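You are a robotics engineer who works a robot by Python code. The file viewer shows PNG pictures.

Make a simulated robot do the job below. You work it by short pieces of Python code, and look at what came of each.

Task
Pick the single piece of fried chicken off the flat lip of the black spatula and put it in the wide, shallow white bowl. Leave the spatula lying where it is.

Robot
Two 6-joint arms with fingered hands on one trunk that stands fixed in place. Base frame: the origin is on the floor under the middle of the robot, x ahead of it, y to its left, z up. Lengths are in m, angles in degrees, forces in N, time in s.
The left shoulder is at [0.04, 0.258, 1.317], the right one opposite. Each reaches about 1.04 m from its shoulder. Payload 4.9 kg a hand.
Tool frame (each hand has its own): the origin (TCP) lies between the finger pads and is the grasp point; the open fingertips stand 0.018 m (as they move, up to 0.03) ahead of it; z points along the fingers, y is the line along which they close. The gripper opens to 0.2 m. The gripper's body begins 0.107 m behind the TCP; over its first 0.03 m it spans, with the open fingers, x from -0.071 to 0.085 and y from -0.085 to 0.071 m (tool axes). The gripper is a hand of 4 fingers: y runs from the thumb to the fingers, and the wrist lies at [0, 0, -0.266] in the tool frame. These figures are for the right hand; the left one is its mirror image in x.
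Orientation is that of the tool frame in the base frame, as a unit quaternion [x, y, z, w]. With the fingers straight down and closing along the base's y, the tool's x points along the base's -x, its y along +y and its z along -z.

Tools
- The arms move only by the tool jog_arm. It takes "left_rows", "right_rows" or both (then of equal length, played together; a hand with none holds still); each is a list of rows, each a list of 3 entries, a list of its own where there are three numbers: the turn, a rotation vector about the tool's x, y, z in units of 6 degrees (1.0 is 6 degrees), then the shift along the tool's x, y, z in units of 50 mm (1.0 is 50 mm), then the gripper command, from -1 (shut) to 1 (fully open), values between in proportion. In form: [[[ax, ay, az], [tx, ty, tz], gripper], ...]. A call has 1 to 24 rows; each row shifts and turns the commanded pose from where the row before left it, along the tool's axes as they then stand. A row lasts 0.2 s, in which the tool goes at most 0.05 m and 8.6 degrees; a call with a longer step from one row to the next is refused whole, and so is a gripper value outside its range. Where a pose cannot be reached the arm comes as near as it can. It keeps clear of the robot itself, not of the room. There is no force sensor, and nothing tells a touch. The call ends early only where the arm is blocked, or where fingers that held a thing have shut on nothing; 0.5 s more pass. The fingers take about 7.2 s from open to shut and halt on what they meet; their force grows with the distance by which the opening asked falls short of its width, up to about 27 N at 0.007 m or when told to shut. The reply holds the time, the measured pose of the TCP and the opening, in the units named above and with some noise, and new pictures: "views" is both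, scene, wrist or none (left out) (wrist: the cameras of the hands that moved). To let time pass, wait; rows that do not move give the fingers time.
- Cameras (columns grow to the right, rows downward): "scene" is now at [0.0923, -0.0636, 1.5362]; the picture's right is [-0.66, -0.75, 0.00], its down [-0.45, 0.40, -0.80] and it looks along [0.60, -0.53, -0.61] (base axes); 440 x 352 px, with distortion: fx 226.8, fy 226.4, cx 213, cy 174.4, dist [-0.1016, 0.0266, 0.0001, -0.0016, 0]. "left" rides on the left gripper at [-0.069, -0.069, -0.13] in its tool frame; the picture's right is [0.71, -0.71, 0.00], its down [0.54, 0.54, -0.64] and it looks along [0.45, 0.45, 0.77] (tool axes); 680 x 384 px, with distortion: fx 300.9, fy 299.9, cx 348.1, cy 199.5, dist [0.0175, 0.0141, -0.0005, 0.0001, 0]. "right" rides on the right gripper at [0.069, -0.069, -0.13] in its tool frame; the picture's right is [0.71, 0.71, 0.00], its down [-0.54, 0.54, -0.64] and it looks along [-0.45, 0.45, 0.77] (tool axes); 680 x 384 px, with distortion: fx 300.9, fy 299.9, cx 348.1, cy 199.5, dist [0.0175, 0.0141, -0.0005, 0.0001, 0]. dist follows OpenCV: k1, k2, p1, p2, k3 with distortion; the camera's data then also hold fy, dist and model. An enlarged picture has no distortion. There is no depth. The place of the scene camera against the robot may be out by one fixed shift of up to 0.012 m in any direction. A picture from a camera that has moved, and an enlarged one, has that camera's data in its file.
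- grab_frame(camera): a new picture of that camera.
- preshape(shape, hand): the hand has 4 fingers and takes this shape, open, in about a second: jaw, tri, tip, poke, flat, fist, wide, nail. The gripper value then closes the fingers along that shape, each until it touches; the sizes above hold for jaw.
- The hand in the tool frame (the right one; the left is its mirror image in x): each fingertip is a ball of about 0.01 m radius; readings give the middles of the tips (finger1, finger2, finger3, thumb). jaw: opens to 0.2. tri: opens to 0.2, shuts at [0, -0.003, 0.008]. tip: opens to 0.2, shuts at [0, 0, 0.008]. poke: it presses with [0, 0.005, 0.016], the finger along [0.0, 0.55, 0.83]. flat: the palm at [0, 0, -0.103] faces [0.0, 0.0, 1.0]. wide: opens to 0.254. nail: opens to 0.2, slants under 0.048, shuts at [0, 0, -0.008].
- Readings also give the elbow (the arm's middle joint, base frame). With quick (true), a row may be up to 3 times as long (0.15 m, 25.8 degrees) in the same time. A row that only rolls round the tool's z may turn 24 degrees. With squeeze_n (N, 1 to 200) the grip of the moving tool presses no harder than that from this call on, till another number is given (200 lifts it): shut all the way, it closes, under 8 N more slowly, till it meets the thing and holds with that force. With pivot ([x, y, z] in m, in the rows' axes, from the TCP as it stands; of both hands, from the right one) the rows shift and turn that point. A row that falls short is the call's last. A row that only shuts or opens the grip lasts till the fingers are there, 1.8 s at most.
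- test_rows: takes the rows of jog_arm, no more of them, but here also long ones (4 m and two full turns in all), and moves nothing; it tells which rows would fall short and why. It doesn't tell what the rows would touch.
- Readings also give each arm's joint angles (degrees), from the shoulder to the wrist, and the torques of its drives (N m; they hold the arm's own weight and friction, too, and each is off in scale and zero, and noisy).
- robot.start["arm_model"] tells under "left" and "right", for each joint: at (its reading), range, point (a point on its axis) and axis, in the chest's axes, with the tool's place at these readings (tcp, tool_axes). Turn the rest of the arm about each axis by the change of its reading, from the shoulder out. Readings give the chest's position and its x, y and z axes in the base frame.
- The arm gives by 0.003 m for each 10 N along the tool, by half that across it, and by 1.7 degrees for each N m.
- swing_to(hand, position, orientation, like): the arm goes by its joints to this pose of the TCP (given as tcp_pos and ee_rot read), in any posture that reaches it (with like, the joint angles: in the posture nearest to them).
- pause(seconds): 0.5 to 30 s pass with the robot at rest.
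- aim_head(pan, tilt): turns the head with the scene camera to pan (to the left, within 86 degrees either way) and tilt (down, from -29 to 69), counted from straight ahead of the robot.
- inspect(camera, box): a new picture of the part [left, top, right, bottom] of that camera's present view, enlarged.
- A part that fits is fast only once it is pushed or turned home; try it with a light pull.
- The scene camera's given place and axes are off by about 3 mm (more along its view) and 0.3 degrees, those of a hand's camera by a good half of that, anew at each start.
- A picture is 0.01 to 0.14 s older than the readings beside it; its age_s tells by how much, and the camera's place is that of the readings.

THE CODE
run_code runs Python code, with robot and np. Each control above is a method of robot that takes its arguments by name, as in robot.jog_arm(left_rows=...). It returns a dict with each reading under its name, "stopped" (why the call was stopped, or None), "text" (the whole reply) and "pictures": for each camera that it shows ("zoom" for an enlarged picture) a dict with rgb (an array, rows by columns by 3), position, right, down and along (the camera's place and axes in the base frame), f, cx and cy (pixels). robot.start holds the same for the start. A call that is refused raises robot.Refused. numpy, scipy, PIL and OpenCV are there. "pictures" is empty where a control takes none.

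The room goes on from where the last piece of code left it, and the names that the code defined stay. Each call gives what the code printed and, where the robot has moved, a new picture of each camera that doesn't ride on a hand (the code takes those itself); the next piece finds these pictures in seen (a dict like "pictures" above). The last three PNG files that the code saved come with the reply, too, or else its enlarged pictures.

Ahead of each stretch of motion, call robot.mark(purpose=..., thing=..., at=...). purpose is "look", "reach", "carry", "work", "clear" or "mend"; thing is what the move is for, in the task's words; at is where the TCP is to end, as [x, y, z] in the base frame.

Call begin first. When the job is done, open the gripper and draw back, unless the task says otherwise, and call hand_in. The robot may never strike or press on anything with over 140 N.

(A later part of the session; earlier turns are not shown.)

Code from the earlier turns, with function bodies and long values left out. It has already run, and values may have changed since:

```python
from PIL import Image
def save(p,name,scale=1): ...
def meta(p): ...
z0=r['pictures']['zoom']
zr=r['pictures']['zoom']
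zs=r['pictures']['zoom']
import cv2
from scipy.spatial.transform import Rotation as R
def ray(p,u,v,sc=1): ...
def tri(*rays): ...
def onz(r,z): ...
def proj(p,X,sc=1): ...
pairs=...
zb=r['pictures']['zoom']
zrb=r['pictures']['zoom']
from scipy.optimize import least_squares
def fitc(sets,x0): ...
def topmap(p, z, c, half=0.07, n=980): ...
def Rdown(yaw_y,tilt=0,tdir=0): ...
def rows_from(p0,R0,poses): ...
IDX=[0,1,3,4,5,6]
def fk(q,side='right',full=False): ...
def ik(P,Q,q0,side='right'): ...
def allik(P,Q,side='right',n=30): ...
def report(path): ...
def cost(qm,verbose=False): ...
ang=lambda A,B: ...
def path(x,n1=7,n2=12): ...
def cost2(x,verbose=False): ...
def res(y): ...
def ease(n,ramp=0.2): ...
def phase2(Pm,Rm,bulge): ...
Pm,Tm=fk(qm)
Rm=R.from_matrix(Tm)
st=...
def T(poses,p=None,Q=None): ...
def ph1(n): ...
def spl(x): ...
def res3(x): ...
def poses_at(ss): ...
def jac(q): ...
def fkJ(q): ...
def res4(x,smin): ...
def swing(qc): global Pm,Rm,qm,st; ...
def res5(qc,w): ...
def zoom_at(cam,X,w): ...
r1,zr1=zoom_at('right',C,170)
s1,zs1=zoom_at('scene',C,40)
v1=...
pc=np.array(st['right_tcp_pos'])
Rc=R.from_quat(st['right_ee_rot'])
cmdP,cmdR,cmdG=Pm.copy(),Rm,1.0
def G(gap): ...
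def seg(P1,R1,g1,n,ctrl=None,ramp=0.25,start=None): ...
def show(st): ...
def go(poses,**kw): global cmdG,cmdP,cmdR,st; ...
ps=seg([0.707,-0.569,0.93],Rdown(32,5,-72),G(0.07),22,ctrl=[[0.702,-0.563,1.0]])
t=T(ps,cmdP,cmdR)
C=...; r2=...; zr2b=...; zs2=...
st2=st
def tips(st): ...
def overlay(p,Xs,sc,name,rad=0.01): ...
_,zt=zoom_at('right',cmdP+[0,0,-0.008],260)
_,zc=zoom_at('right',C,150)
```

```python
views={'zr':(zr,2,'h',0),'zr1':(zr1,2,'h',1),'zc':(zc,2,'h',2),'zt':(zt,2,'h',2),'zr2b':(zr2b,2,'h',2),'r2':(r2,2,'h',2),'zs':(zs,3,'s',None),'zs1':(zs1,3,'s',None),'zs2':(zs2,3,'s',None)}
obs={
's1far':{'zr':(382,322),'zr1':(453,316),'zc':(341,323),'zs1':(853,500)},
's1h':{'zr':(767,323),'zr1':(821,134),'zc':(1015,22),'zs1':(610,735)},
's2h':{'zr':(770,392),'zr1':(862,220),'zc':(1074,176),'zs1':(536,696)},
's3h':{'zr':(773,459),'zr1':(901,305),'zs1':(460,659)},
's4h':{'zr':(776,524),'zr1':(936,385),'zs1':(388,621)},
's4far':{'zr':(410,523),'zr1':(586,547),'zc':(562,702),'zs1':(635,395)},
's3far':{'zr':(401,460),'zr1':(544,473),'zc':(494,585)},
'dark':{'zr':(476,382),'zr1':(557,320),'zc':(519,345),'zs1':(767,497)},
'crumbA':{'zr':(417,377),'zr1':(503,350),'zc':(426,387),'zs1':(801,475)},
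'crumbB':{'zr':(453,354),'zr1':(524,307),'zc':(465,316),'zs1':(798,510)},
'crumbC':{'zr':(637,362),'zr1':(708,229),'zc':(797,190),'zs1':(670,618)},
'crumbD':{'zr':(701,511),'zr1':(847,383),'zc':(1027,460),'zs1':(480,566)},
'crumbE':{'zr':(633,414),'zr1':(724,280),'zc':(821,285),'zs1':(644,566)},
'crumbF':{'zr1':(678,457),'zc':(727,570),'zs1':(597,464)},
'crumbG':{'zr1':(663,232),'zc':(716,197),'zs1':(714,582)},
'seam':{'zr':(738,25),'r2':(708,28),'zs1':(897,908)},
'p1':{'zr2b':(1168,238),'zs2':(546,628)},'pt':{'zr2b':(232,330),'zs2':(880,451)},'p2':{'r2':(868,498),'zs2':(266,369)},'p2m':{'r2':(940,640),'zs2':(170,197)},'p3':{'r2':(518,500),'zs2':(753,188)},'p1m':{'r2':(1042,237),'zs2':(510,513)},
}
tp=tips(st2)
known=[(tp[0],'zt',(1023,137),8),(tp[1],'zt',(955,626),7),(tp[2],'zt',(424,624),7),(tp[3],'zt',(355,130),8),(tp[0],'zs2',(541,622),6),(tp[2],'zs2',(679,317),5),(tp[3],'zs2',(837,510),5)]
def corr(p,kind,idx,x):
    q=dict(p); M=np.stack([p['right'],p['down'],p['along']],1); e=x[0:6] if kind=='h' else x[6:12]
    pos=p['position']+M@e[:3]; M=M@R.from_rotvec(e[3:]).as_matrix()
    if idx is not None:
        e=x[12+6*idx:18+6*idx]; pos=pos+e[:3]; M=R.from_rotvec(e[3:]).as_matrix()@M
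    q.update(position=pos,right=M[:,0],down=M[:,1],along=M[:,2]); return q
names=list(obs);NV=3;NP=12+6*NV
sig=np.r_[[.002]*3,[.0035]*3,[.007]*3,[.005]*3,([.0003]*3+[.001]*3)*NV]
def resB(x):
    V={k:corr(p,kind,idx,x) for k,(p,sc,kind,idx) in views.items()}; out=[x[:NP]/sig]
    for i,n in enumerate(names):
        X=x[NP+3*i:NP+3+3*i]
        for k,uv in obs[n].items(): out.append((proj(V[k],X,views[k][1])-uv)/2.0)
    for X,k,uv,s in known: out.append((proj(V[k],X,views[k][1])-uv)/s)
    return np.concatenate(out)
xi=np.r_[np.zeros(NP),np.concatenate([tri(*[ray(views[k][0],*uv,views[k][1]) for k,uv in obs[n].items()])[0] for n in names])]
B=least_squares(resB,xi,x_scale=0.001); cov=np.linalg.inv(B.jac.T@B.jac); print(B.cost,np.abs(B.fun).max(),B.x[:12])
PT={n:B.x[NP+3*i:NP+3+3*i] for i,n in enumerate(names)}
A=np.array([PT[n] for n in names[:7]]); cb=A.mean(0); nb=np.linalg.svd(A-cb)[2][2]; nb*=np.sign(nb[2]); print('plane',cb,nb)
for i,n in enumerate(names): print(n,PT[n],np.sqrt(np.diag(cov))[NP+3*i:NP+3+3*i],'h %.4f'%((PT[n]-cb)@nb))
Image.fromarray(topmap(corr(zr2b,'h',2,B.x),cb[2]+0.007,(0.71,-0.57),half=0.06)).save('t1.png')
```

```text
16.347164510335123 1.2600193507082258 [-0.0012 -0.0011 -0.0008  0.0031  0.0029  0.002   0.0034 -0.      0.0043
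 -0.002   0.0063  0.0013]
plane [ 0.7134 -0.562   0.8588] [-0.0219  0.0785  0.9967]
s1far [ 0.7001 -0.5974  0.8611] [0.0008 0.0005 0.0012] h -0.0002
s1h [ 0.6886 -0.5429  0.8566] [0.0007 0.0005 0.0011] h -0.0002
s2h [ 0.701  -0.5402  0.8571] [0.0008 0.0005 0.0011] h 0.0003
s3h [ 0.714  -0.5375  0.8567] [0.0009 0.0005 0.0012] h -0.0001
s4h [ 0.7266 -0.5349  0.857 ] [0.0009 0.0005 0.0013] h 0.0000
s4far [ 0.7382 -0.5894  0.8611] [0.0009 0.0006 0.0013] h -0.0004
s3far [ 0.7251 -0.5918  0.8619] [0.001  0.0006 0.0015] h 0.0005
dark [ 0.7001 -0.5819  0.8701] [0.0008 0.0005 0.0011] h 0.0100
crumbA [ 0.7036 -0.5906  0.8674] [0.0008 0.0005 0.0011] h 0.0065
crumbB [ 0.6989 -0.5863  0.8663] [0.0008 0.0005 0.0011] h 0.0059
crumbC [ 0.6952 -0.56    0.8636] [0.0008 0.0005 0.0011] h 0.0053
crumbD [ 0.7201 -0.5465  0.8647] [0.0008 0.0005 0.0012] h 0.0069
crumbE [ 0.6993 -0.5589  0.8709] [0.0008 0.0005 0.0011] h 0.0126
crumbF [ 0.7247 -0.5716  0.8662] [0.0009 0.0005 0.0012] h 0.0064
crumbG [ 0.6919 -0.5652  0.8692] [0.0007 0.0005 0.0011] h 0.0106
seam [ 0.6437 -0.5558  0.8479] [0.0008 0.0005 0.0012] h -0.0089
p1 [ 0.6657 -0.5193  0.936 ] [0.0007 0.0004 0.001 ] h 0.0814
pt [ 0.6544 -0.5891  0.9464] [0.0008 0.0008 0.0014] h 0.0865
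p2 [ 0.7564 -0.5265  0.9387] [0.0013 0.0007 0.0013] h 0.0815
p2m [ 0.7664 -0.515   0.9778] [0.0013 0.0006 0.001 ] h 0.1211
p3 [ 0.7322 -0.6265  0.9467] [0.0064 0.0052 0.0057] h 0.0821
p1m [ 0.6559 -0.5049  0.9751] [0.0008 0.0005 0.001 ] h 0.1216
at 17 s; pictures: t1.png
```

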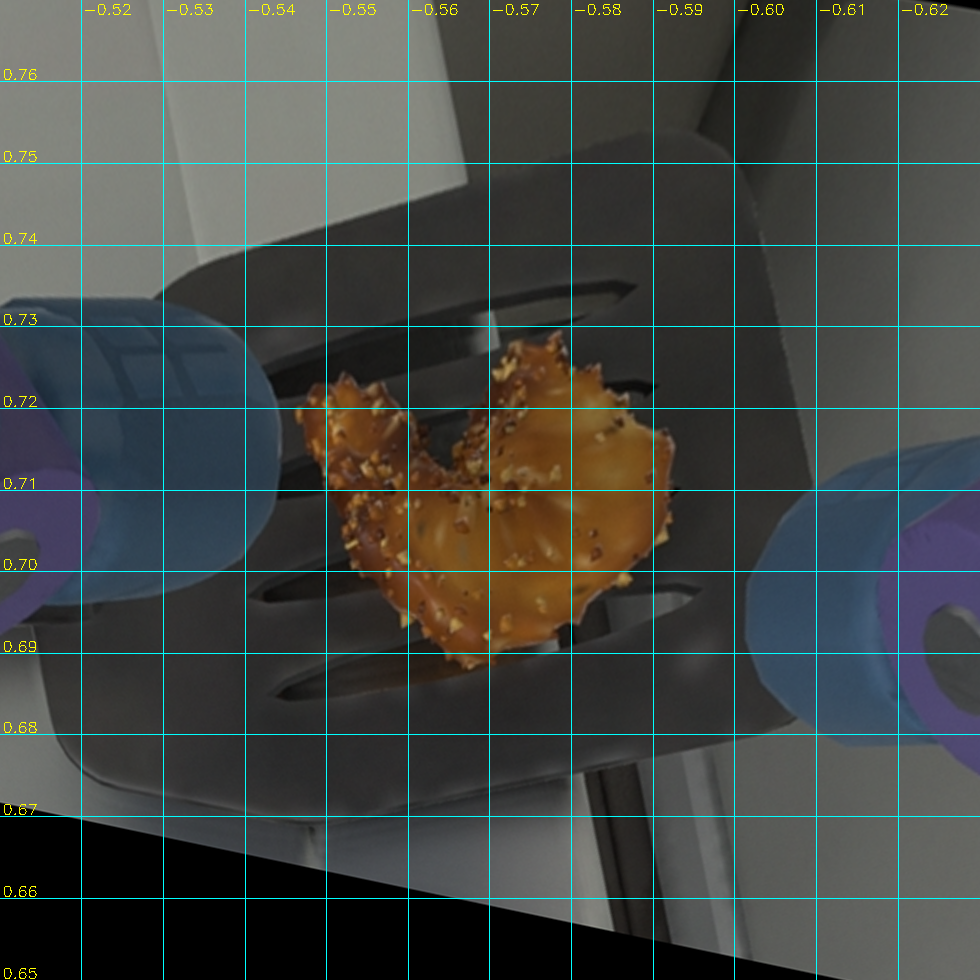

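```python
PG=np.array([0.7097,-0.5711,0.8782]);RG=Rdown(28,5,-74)
ps=seg(PG,RG,G(0.057),8,ctrl=[PG+[0,0.001,0.025]],ramp=0.4)
t=T(ps,cmdP,cmdR);print(t)
if t.startswith('every'):
    robot.mark(purpose='reach',thing='piece of fried chicken',at=PG.tolist())
    go(ps); print('tip clearance',(tips(st)-cb)@nb-0.01, 'centre',tips(st).mean(0))
    C=np.array([0.7095,-0.5715,0.866])
    r3,zr3=zoom_at('right',C,280); save(zr3,'zr1.png',2)
    s3,zs3=zoom_at('scene',C+[0,0,0.01],48); save(zs3,'zs1.png',3)
    for n in ['s1far','s1h','s4far','s4h','dark','crumbD']: print(n,proj(corr(zr3,'h',None,B.x),PT[n],2),proj(corr(zs3,'s',None,B.x),PT[n],3))
```

```text
every row is in reach
stopped None
t 19.2
right_tcp_pos [0.7116, -0.5705, 0.878]
right_ee_rot [0.514, 0.857, -0.03, 0.031]
right_finger_gap 0.0553
right_fingertips [[0.0368, 0.0, 0.0078], [0.0011, 0.037, 0.0078], [-0.037, -0.0004, 0.0077], [0.0008, -0.0379, 0.0091]]
right_joint angles [52.3, 24.6, 0.0, 40.9, 48.0, -113.6, -9.5]
right_joint torques [29.18, 9.32, -0.6, 12.85, 0.08, -0.1, 0.06]
err [ 0.0019  0.0006 -0.0002] [0.0286 0.1075 0.088 ]
tip clearance [ 0.0006  0.0006  0.001  -0.0005] centre [ 0.7113 -0.571   0.8699]
s1far [463.7386 359.1477] [765.1225 559.6903]
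s1h [891.7448 150.6549] [560.2395 756.5499]
s4far [629.2038 571.3554] [583.2021 472.5512]
s4h [1021.0368  409.5585] [376.4644 661.9172]
dark [574.7993 379.3456] [694.6513 557.5716]
crumbD [918.9651 425.8011] [454.4411 615.4856]
at 19 s; pictures: scene, zr1.png, zs1.png
```

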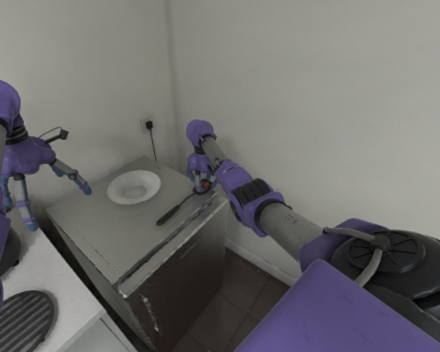

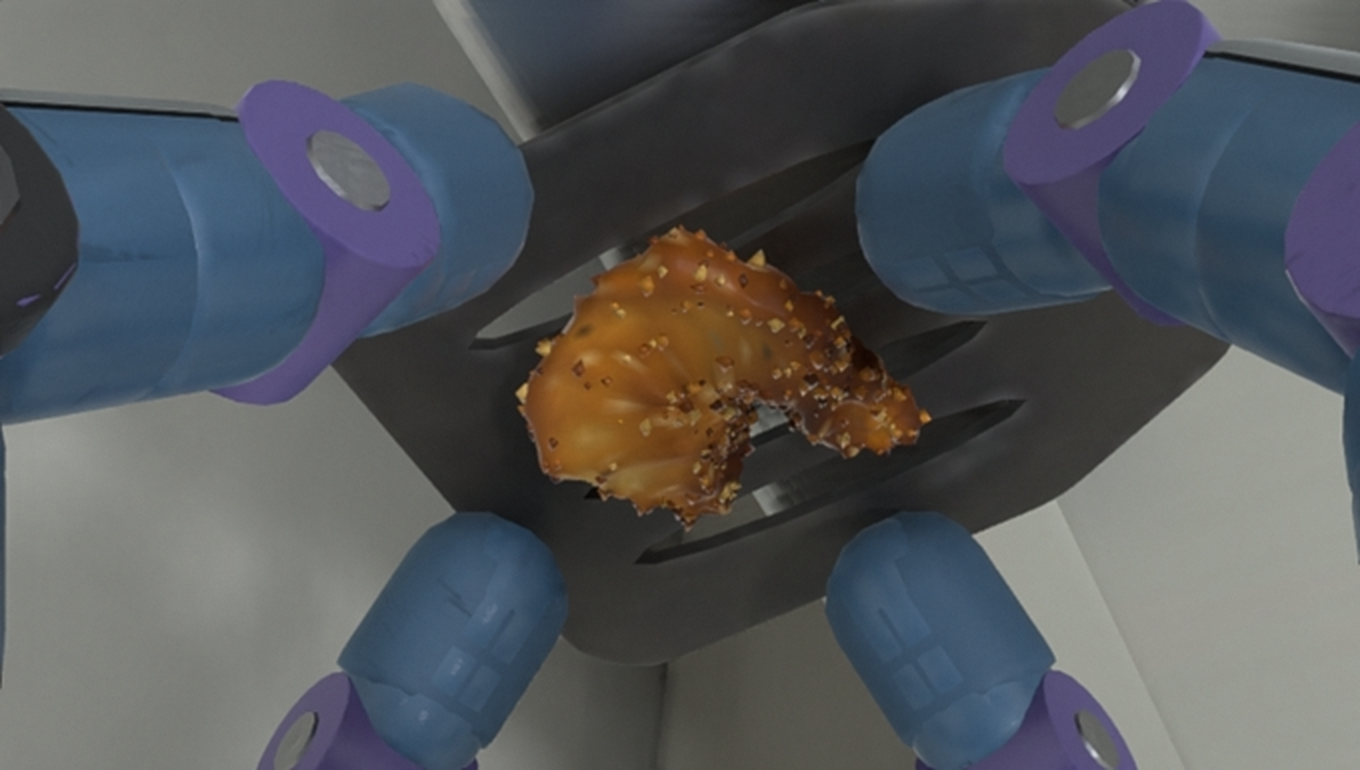

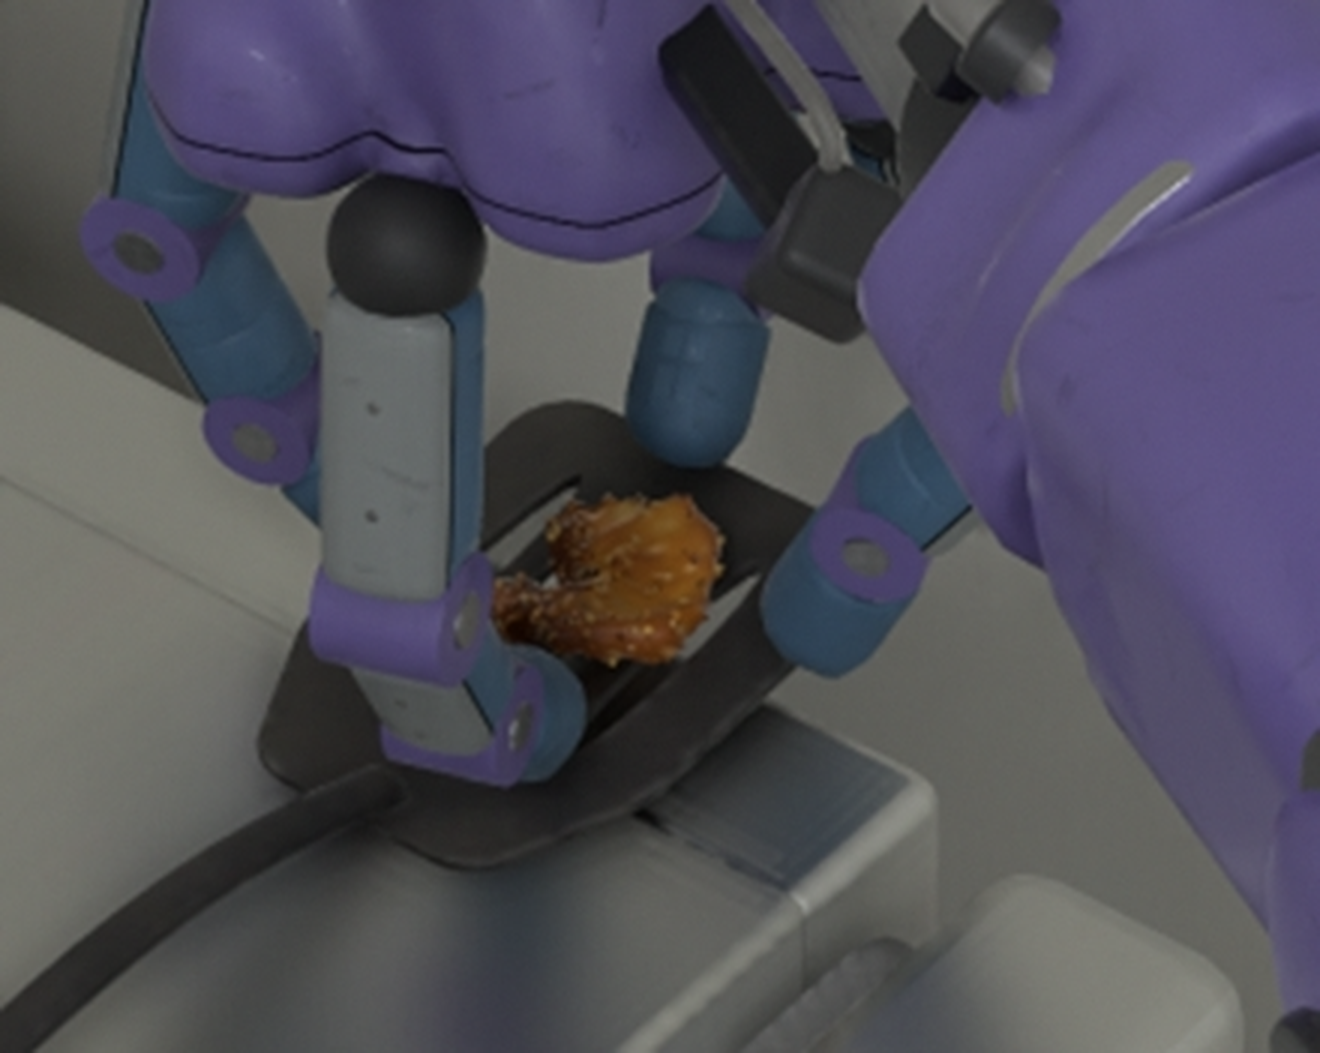

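```python
robot.mark(purpose='reach',thing='piece of fried chicken',at=PG.tolist())
st=robot.jog_arm(right_rows=[[[0,0,0],[0,0,0],-1]],squeeze_n=6); cmdG=-1; show(st)
print('tip clearance',(tips(st)-cb)@nb-0.01, 'centre',tips(st).mean(0))
r4,zr4=zoom_at('right',C,280); save(zr4,'zr1.png',2)
s4,zs4=zoom_at('scene',C+[0,0,0.01],48); save(zs4,'zs1.png',3)
```

```text
stopped None
t 21.5
right_tcp_pos [0.7104, -0.5697, 0.8797]
right_ee_rot [0.514, 0.857, -0.031, 0.032]
right_finger_gap 0.0227
right_fingertips [[0.0232, 0.0007, 0.0084], [-0.0007, 0.0161, 0.0083], [-0.0225, 0.0012, 0.0067], [0.0005, -0.0199, 0.0082]]
right_joint angles [52.3, 24.6, 0.0, 40.9, 48.1, -113.7, -9.4]
right_joint torques [27.55, 8.84, -0.48, 13.01, 0.03, -0.17, 0.12]
tip clearance [0.0017 0.002  0.0038 0.0022] centre [ 0.7101 -0.5705  0.8718]
at 22 s; pictures: scene, zr1.png, zs1.png
```

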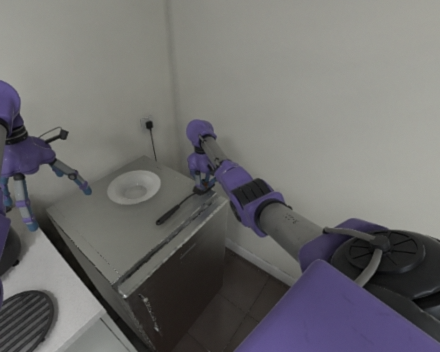

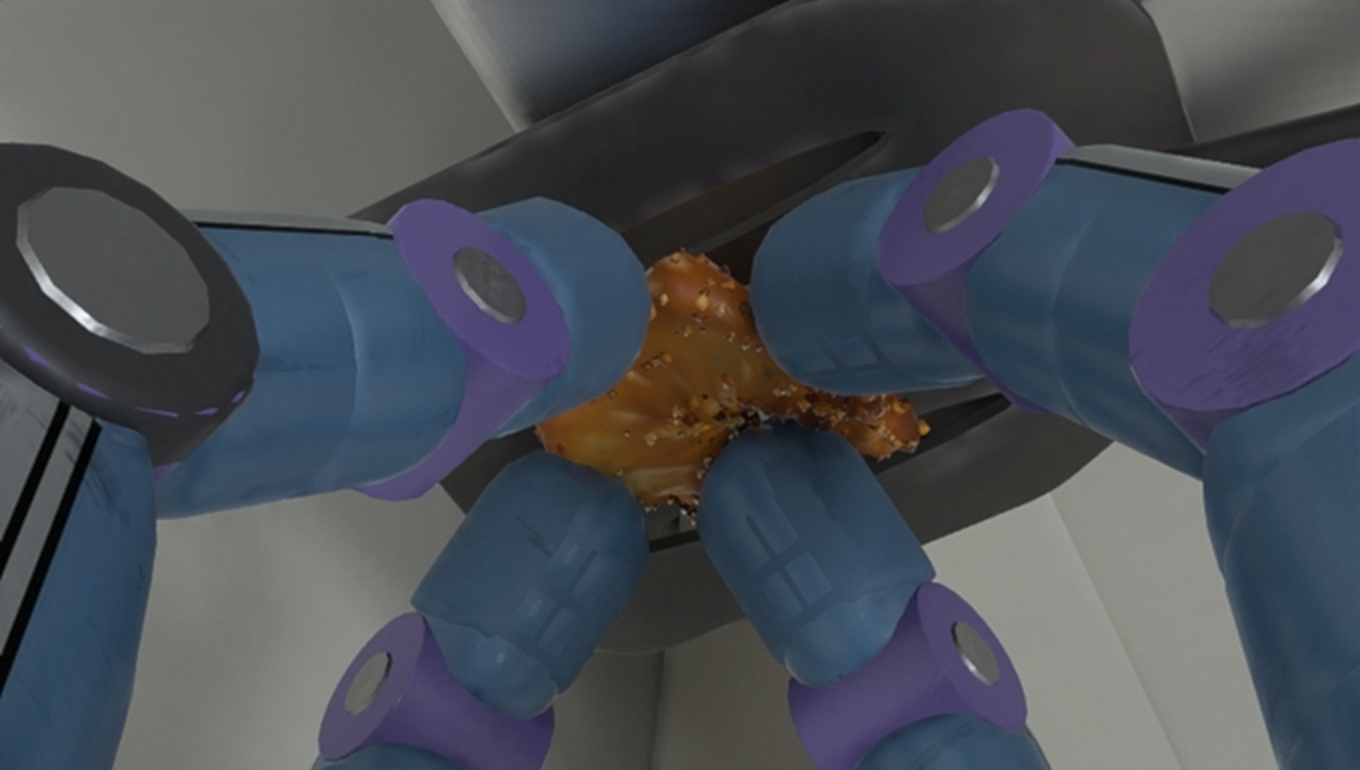

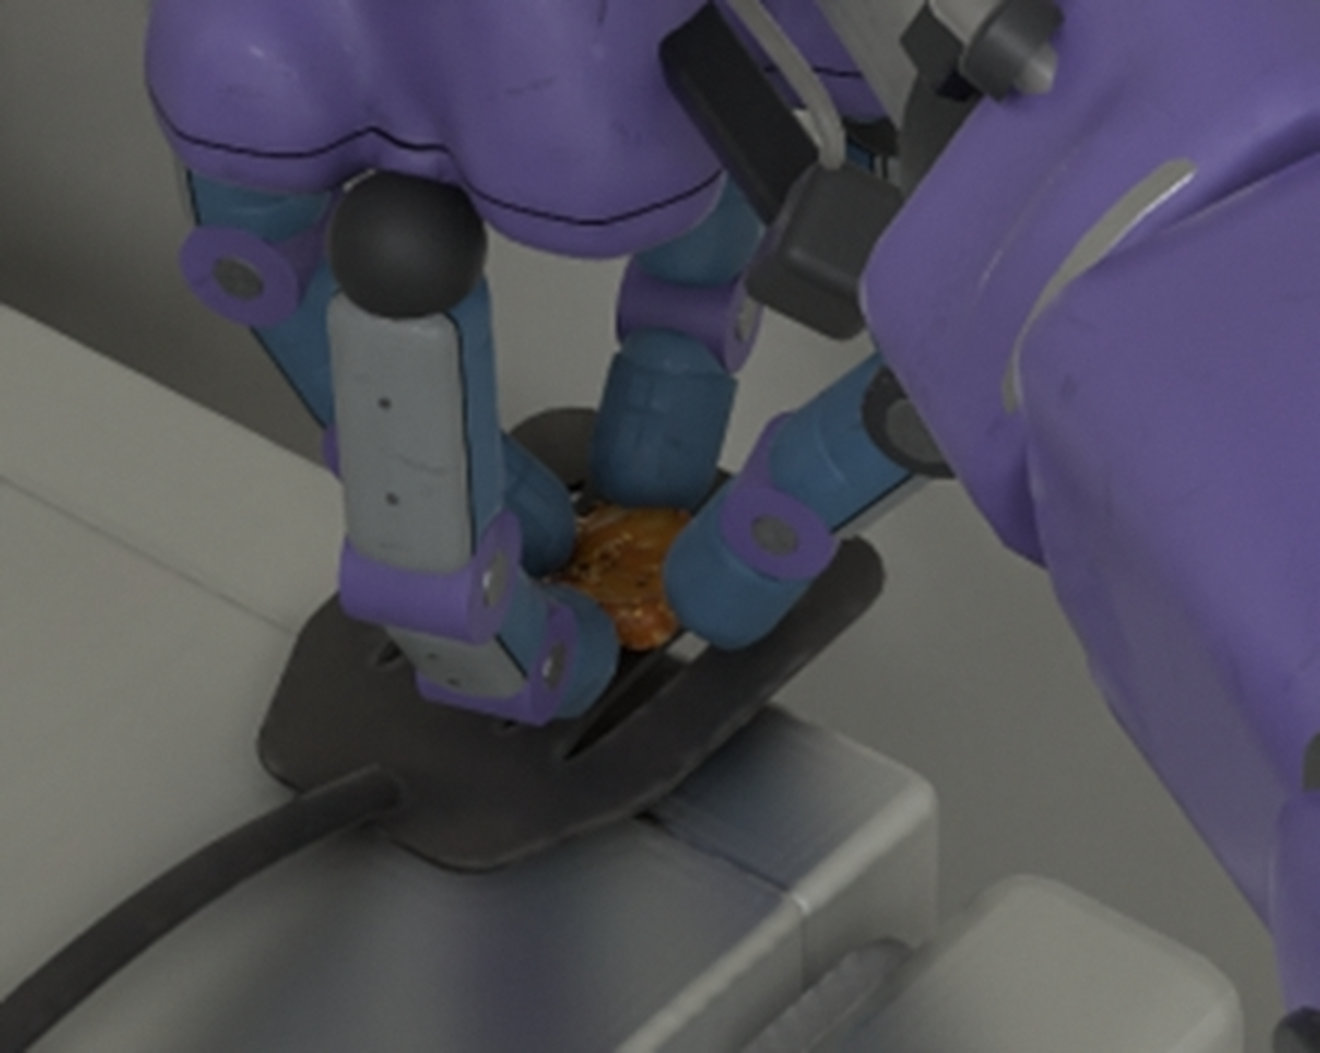

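```python
st4=st
_,zr4b=zoom_at('right',C,170); overlay(corr(zr4b,'h',None,B.x),tips(st),2,'o1.png')
_,zs4b=zoom_at('scene',C+[0.008,0.007,0.0],26); overlay(corr(zs4b,'s',None,B.x),tips(st),3,'o2.png')
r=robot.inspect(camera='scene',box=[90,140,240,260]); z4=r['pictures']['zoom']
Image.fromarray(np.hstack([z0['rgb'][90:270,180:400],z4['rgb'][90:270,180:400]]).astype(np.uint8)).resize((1320,540),Image.LANCZOS).save('cmp.png')
```

```text
o1.png [962.1803 270.127 ]
o1.png [853.5314 598.7682]
o1.png [499.9176 664.9626]
o1.png [496.4558 292.3411]
o2.png [569.6232 662.3047]
o2.png [522.1333 486.7347]
o2.png [717.606  375.2086]
o2.png [820.6953 561.4097]
at 22 s; pictures: o1.png, o2.png, cmp.png
```

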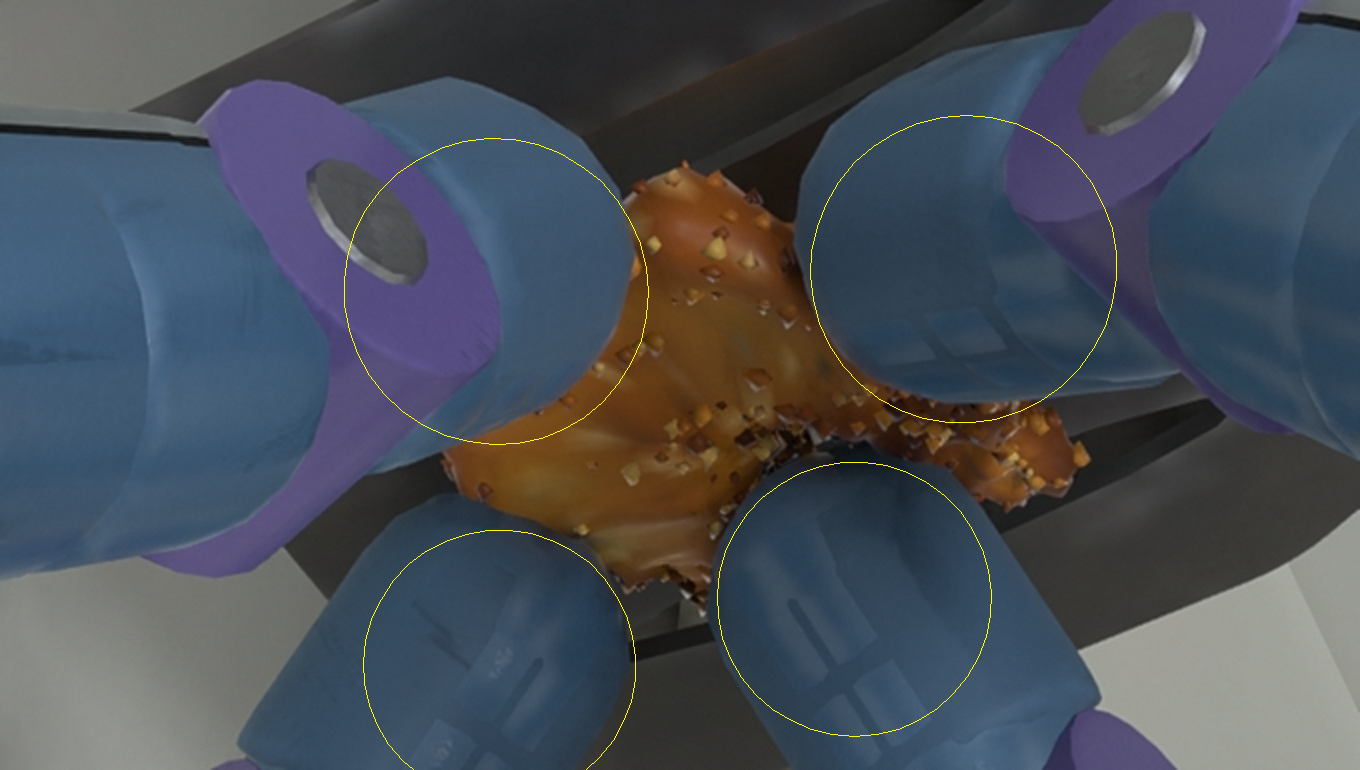

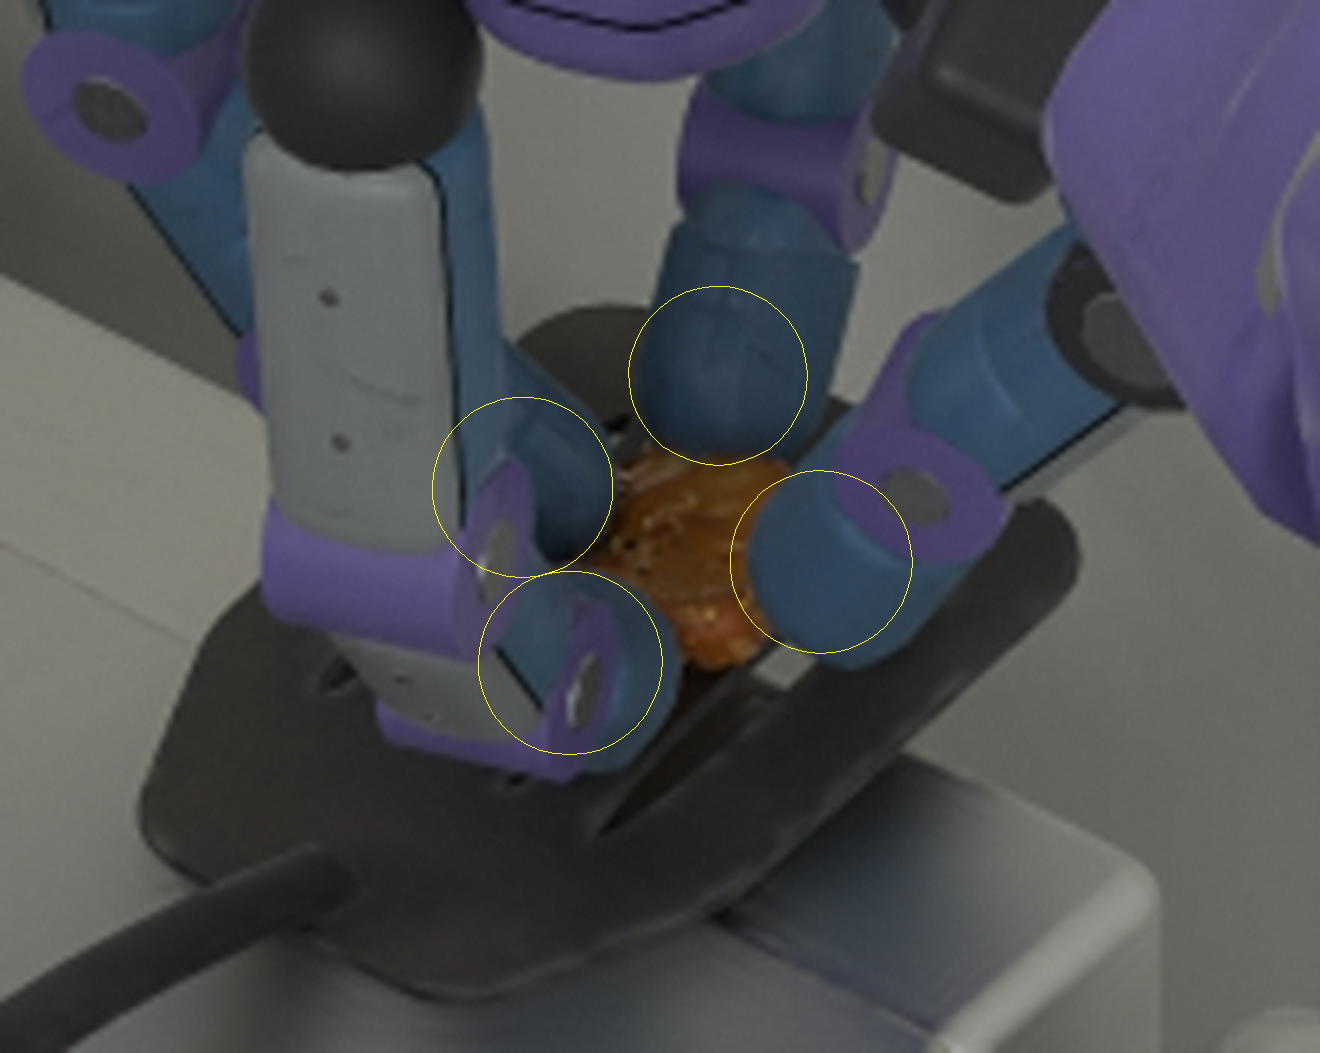

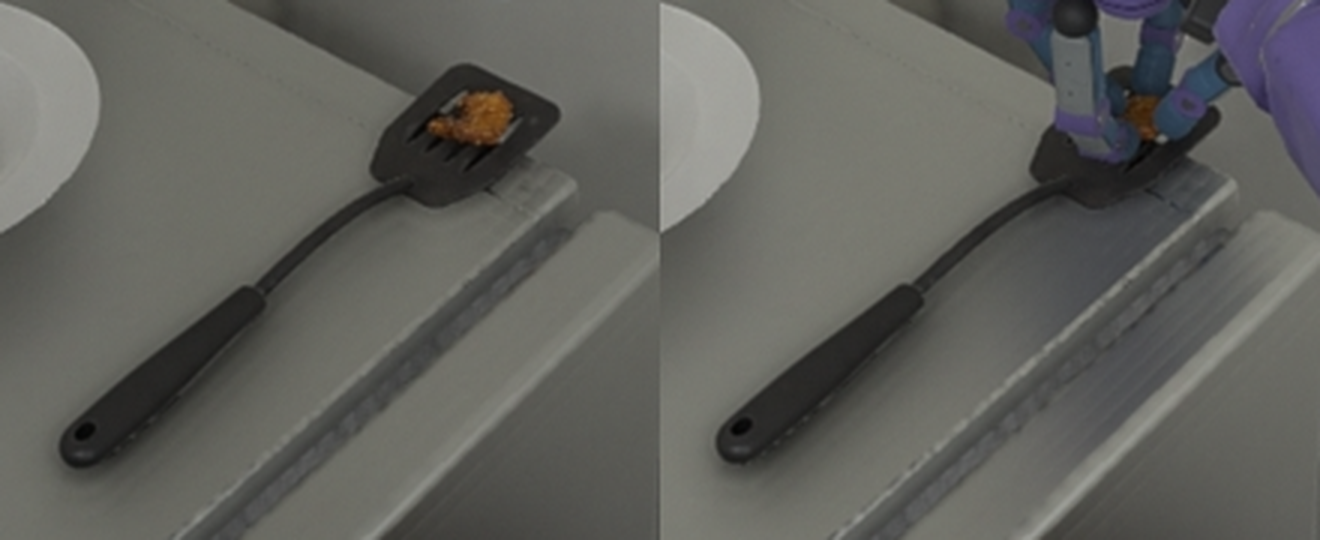

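```python
robot.mark(purpose='carry',thing='piece of fried chicken',at=[0.88,-0.305,0.885])
go(seg(PG+[0,0.004,0.03],RG,-1,6,ramp=0.4))
r5,zr5=zoom_at('right',cmdP+[0,0,-0.025],280); save(zr5,'zr1.png',2)
s5,zs5=zoom_at('scene',C+[0.008,0.007,0.015],40); save(zs5,'zs1.png',3)
```

```text
stopped None
t 23.1
right_tcp_pos [0.7094, -0.5664, 0.9076]
right_ee_rot [0.514, 0.857, -0.031, 0.032]
right_finger_gap 0.0219
right_fingertips [[0.0232, 0.0007, 0.0084], [-0.0007, 0.0161, 0.0083], [-0.022, -0.0003, 0.0065], [0.0004, -0.0206, 0.008]]
right_joint angles [52.3, 25.0, 0.0, 45.3, 51.8, -120.0, -5.4]
right_joint torques [29.17, 8.95, -0.68, 12.31, 0.05, -0.27, 0.1]
err [-0.0003  0.0007 -0.0006] [-0.1284  0.0683  0.0877]
at 23 s; pictures: scene, zr1.png, zs1.png
```

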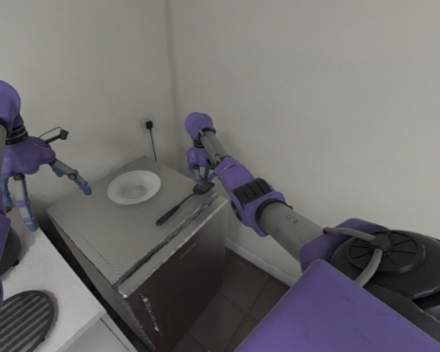

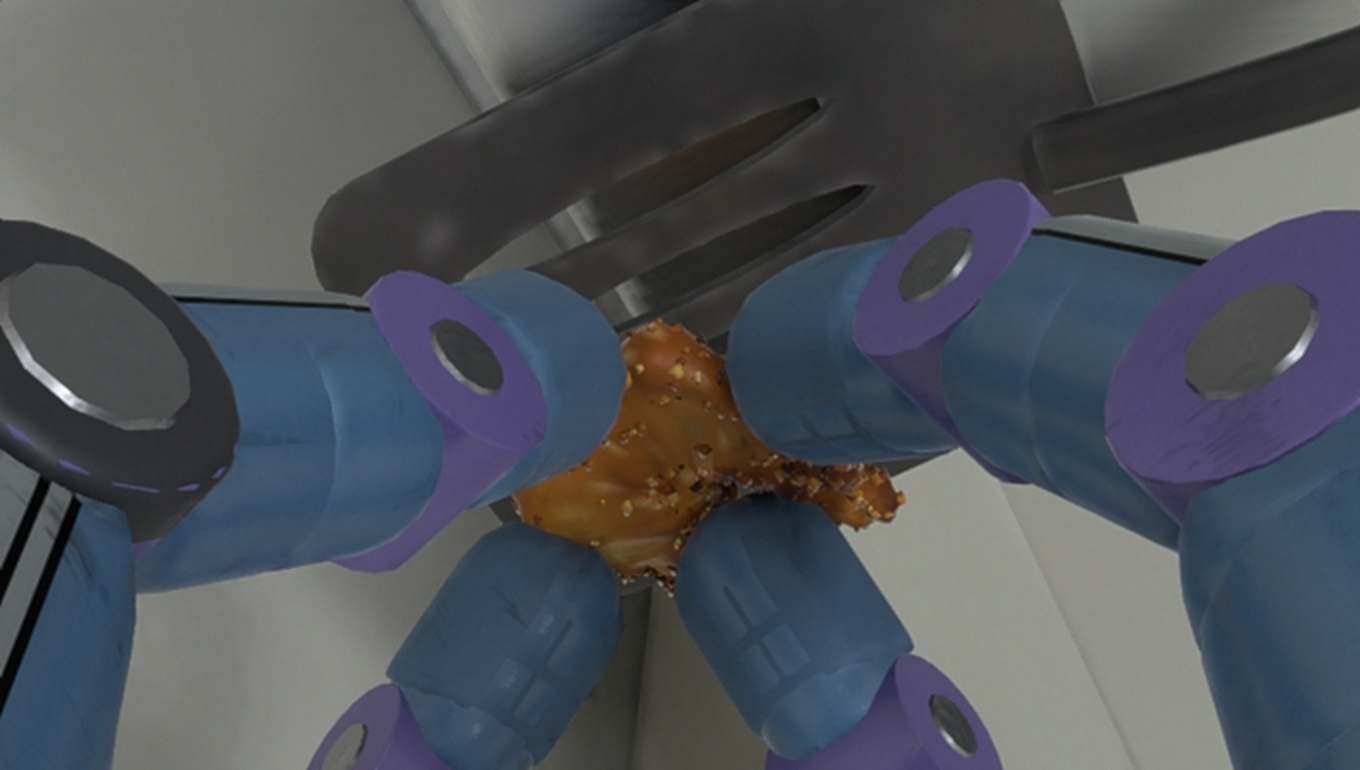

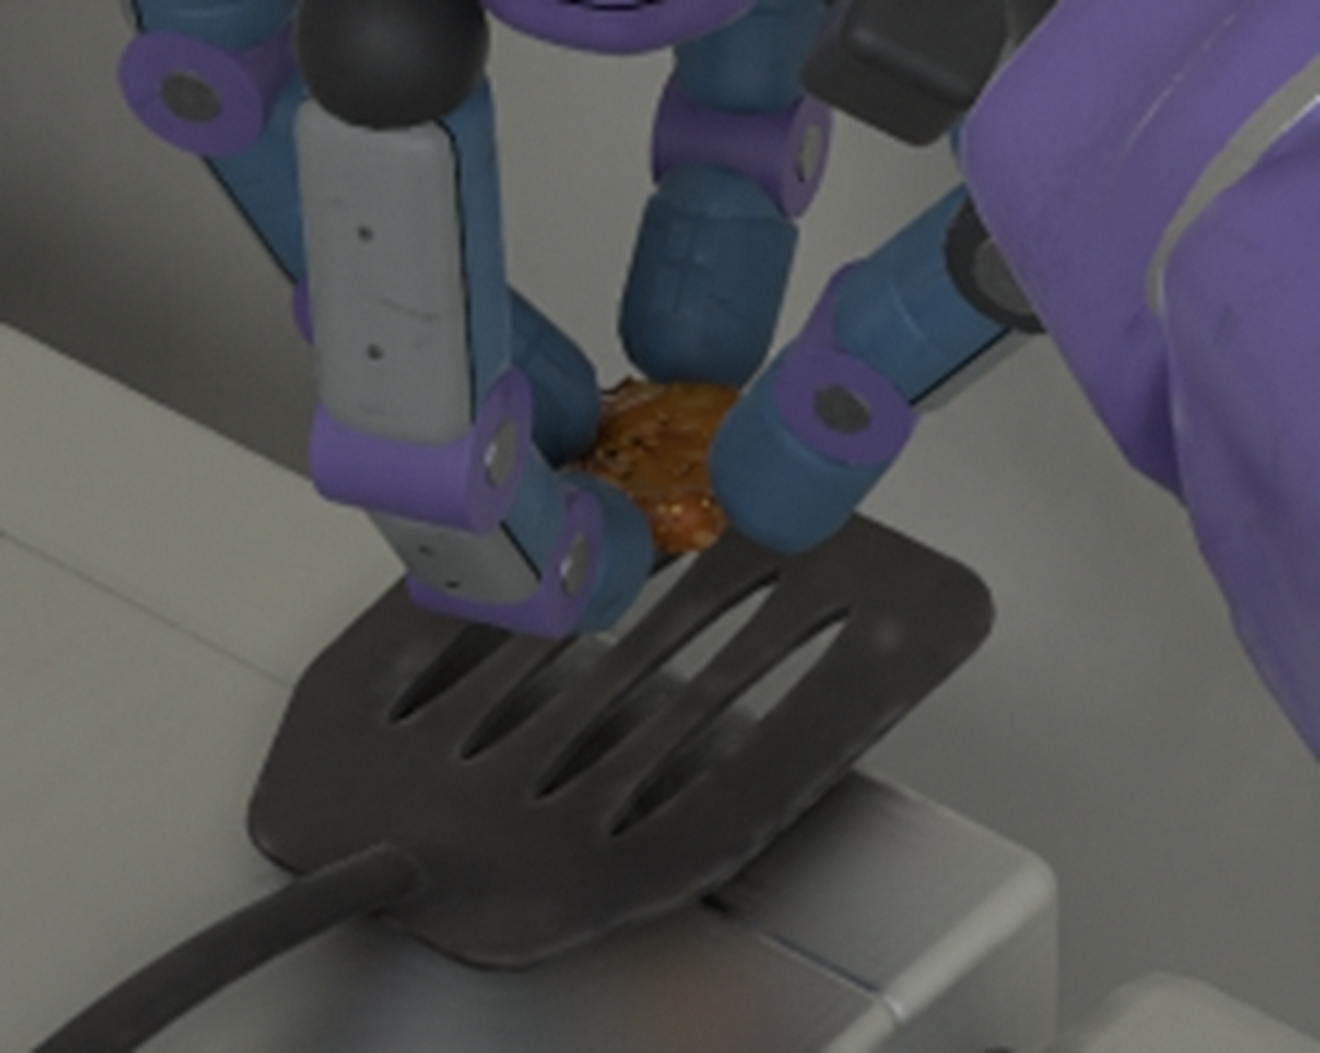

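```python
zbc=corr(zb,'s',None,B.x); zrbc=corr(zrb,'h',0,B.x); r1c=corr(r1,'h',1,B.x)
rim,e1=fitc([(zbc,3,[(142,590),(500,824),(1147,420),(780,195),(400,283),(950,700),(250,760),(1050,262)]),(zrbc,2,[(155,435),(730,96),(1217,380),(650,726),(300,645),(1050,166),(300,213),(1050,620)]),(r1c,2,[(946,440),(1040,521),(1100,273),(1000,340)])],[.9,-.3,.89,.1])
inn,e2=fitc([(zbc,3,[(295,570),(560,733),(1018,440),(750,275),(450,358),(800,685)]),(zrbc,2,[(291,430),(710,187),(1070,390),(660,640),(480,232),(840,202)])],[.9,-.3,.89,.1])
bot,e3=fitc([(zbc,3,[(480,635),(730,472),(897,570),(560,515),(850,500),(520,710),(870,640)]),(zrbc,2,[(451,300),(882,280),(660,427),(520,397),(820,370),(470,245),(860,225)])],[.9,-.3,.85,.05])
print(rim,e1,inn,e2,bot,e3)
Q2=R.from_quat(st2['right_ee_rot'])
for n in ['p1','pt','p2','p2m','p1m']: print(n,Q2.inv().apply(PT[n]-st2['right_tcp_pos']))
prof=np.array([[0,bot[2]],[bot[3],bot[2]],[inn[3]-0.004,inn[2]],[rim[3],rim[2]]])
prof=np.vstack([np.linspace(a,b,40) for a,b in zip(prof[:-1],prof[1:])])
def clear(P,Q,rt):
    out={}
    for nm,d in [('f1',(1,0)),('f2',(0,1)),('f3',(-1,0)),('th',(0,-1))]:
        for part,(r_,z_,rad) in {'tip':(rt,0.008,0.0105),'dip':(rt+0.023,-0.009,0.012),'pip':(rt+0.042,-0.047,0.014)}.items():
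            X=P+Q.apply([d[0]*r_,d[1]*r_,z_]); out[nm+part]=np.linalg.norm(prof-[np.linalg.norm(X[:2]-rim[:2]),X[2]],axis=1).min()-rad
    X=P+Q.apply([.075,-.075,-.135]); out['cam']=np.linalg.norm(prof-[np.linalg.norm(X[:2]-rim[:2]),X[2]],axis=1).min()-0.025
    return {k:round(float(v),4) for k,v in sorted(out.items(),key=lambda kv:kv[1])[:5]}
qn=np.array([st['right_joint angles'][i] for i in IDX])
for tilt in [16,18,20,22]:
    P=np.array([rim[0]-0.003,rim[1],bot[2]+0.028]);Q=Rdown(42,tilt,-3); q,e=ik(P,Q,qn)
    print(tilt,P,np.round(q),round(e,4),clear(P,Q,0.023),clear(P,Q,0.035))
```

```text
[ 0.8809 -0.3107  0.8964  0.1149] 0.00259467346236876 [ 0.881  -0.3112  0.8932  0.0838] 0.0022765415194008765 [ 0.8829 -0.3105  0.8563  0.0491] 0.0041876457193461905
p1 [ 0.0625 -0.0087 -0.0099]
pt [ 0.0086 -0.0553 -0.0153]
p2 [ 0.0083  0.0645 -0.0095]
p2m [ 0.0097  0.0784 -0.0491]
p1m [ 0.0768 -0.01   -0.0501]
16 [ 0.8779 -0.3107  0.8843] [ 72.   4.  10.  22. -75. -25.] 0.0083 {'f1tip': 0.0053, 'thtip': 0.0053, 'thdip': 0.0057, 'f1dip': 0.0058, 'thpip': 0.0099} {'thdip': -0.0049, 'f1dip': -0.0047, 'thtip': 0.003, 'f1tip': 0.003, 'thpip': 0.0065}
18 [ 0.8779 -0.3107  0.8843] [ 71.   4.  10.  22. -74. -25.] 0.0031 {'f1tip': 0.0049, 'thtip': 0.0049, 'thdip': 0.0049, 'f1dip': 0.0051, 'thpip': 0.0078} {'thdip': -0.0057, 'f1dip': -0.0056, 'f1tip': 0.0022, 'thtip': 0.0023, 'thpip': 0.0041}
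20 [ 0.8779 -0.3107  0.8843] [ 66.   4.  20.  24. -78. -23.] 0.0 {'thdip': 0.0042, 'f1dip': 0.0044, 'thtip': 0.0044, 'f1tip': 0.0044, 'thpip': 0.0057} {'thdip': -0.0066, 'f1dip': -0.0064, 'f1tip': 0.0015, 'thtip': 0.0015, 'thpip': 0.0018}
22 [ 0.8779 -0.3107  0.8843] [ 61.   4.  29.  25. -80. -22.] 0.0 {'thpip': 0.0035, 'thdip': 0.0035, 'f1pip': 0.0035, 'f1dip': 0.0037, 'thtip': 0.004} {'thdip': -0.0074, 'f1dip': -0.0072, 'thpip': -0.0007, 'f1pip': -0.0006, 'thtip': 0.0008}
at 23 s; pictures: none, as the robot has not moved
```

```python
for dx,tilt in [(0.006,23),(0.010,24),(0.013,25)]:
    P=np.array([rim[0]+dx,rim[1],bot[2]+0.029]);Q=Rdown(42,tilt,-3); q,e=ik(P,Q,qn)
    print(tilt,P,np.round(q),round(e,4),clear(P,Q,0.023),clear(P,Q,0.032))
RB=Rdown(42,24,-3)
ps=seg([0.888,-0.311,0.925],RB,-1,17,ctrl=[[0.725,-0.535,0.985],[0.872,-0.325,0.995]],ramp=0.3)
q=qn
for P,Q,g in ps:
    q,e=ik(P,Q,q); print(P,np.round(q),round(e,4),list(clear(P,Q,0.023).items())[0])
t=T(ps+[(np.array([0.891,-0.311,0.884]),RB,-1)],cmdP,cmdR);print(t)
```

```text
23 [ 0.8869 -0.3107  0.8853] [ 63.   4.  24.  23. -76. -24.] 0.0 {'f1tip': 0.0048, 'thtip': 0.0048, 'f1pip': 0.0052, 'thpip': 0.0054, 'f1dip': 0.0086} {'f1dip': 0.0003, 'thdip': 0.0007, 'f1pip': 0.0008, 'thpip': 0.0009, 'thtip': 0.0023}
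24 [ 0.8909 -0.3107  0.8853] [ 63.   4.  24.  23. -75. -24.] 0.0 {'f1tip': 0.0046, 'thtip': 0.0046, 'f1pip': 0.0055, 'thpip': 0.0059, 'f1dip': 0.01} {'f1pip': -0.0001, 'thpip': 0.0, 'f1dip': 0.0017, 'f1tip': 0.002, 'thtip': 0.002}
25 [ 0.8939 -0.3107  0.8853] [ 63.   4.  25.  22. -74. -25.] 0.0 {'thtip': 0.0044, 'f1tip': 0.0044, 'f1pip': 0.0057, 'thpip': 0.0063, 'f1dip': 0.0108} {'f1pip': -0.0008, 'thpip': -0.0005, 'f1tip': 0.0017, 'thtip': 0.0017, 'f1dip': 0.0026}
[ 0.7101 -0.5663  0.9101] [  52.   25.   46.   52. -120.   -5.] 0.0 ('f2pip', 0.1328)
[ 0.7116 -0.5634  0.9156] [  52.   25.   47.   53. -121.   -5.] 0.0 ('f2pip', 0.1324)
[ 0.7152 -0.5572  0.9242] [  51.   25.   49.   54. -122.   -4.] 0.0 ('f2pip', 0.1307)
[ 0.722  -0.546   0.9351] [  51.   24.   52.   55. -123.   -3.] 0.0 ('f2dip', 0.1252)
[ 0.7336 -0.5279  0.947 ] [  51.   23.   53.   55. -124.   -3.] 0.0 ('f2dip', 0.1112)
[ 0.7498 -0.5034  0.9578] [  52.   21.   54.   53. -123.   -3.] 0.0 ('f2dip', 0.0947)
[ 0.7684 -0.476   0.9656] [  53.   18.   54.   51. -121.   -3.] 0.0 ('f2tip', 0.0798)
[ 0.7884 -0.447   0.9704] [  55.   15.   53.   47. -118.   -5.] 0.0 ('f2tip', 0.0643)
[ 0.8088 -0.4177  0.9721] [  56.   13.   50.   43. -114.   -7.] 0.0 ('f1tip', 0.0535)
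[ 0.8288 -0.3894  0.9707] [  58.   10.   47.   39. -109.   -9.] 0.0 ('thtip', 0.0519)
[ 0.8474 -0.3635  0.966 ] [  60.    8.   44.   35. -104.  -11.] 0.0 ('thtip', 0.0494)
[ 0.8637 -0.3413  0.9582] [ 61.   6.  40.  32. -98. -14.] 0.0 ('thtip', 0.0471)
[ 0.8754 -0.3259  0.9485] [ 62.   5.  37.  29. -93. -16.] 0.0 ('thdip', 0.0434)
[ 0.8824 -0.3172  0.9393] [ 62.   4.  35.  28. -89. -18.] 0.0 ('thdip', 0.0395)
[ 0.886  -0.313   0.9317] [ 61.   4.  34.  27. -86. -20.] 0.0 ('thdip', 0.0369)
[ 0.8876 -0.3114  0.9267] [ 61.   4.  34.  26. -85. -20.] 0.0 ('thdip', 0.0351)
[ 0.888 -0.311  0.925] [ 61.   4.  34.  26. -84. -21.] 0.0 ('f1dip', 0.0344)
every row is in reach
at 23 s; pictures: scene
```

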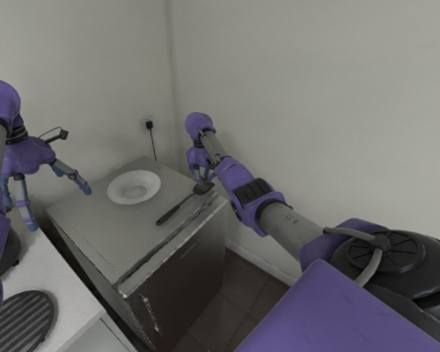

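```python
RB=Rdown(42,23,-3)
ps=seg([0.886,-0.311,0.92],RB,-1,17,ctrl=[[0.725,-0.535,0.98],[0.870,-0.325,0.99]],ramp=0.3)
t=T(ps+[(np.array([0.889,-0.311,0.884]),RB,-1)],cmdP,cmdR);print(t)
if t.startswith('every'):
    robot.mark(purpose='carry',thing='piece of fried chicken',at=[0.889,-0.311,0.886])
    go(ps)
    r6=robot.grab_frame(camera='right')['pictures']['right']
    zb6=robot.inspect(camera='scene',box=[100,160,170,216])['pictures']['zoom']
    def circles(p,sc,name):
        im=cv2.resize(np.asarray(p['rgb']).astype(np.uint8),None,fx=sc,fy=sc,interpolation=cv2.INTER_CUBIC)
        for c in [rim,inn,bot]:
            for a in np.linspace(0,6.283,50):
                X=c[:3]+c[3]*np.array([np.cos(a),np.sin(a),0]); u=proj(p,X,sc)
                if np.abs(u).max()<3000: cv2.circle(im,(int(u[0]),int(u[1])),2,(255,0,0),-1)
        Image.fromarray(im).save(name)
    circles(corr(r6,'h',None,B.x),2,'o1.png');circles(corr(zb6,'s',None,B.x),3,'o2.png')
```

```text
every row is in reach
stopped None
t 26.8
right_tcp_pos [0.887, -0.3122, 0.9192]
right_ee_rot [0.4, 0.894, 0.072, 0.186]
right_finger_gap 0.0217
right_fingertips [[0.0201, -0.0016, 0.0059], [-0.003, 0.0115, 0.006], [-0.0182, -0.0012, 0.0048], [0.0001, -0.0153, 0.0051]]
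right_joint angles [62.1, 3.7, 0.0, 31.5, 26.0, -83.8, -20.8]
right_joint torques [32.82, 1.31, -0.73, 14.34, 0.32, 0.32, 0.11]
err [ 0.001  -0.0012 -0.0008] [ 0.1029 -0.0264 -0.1889]
at 27 s; pictures: scene, o1.png, o2.png
```

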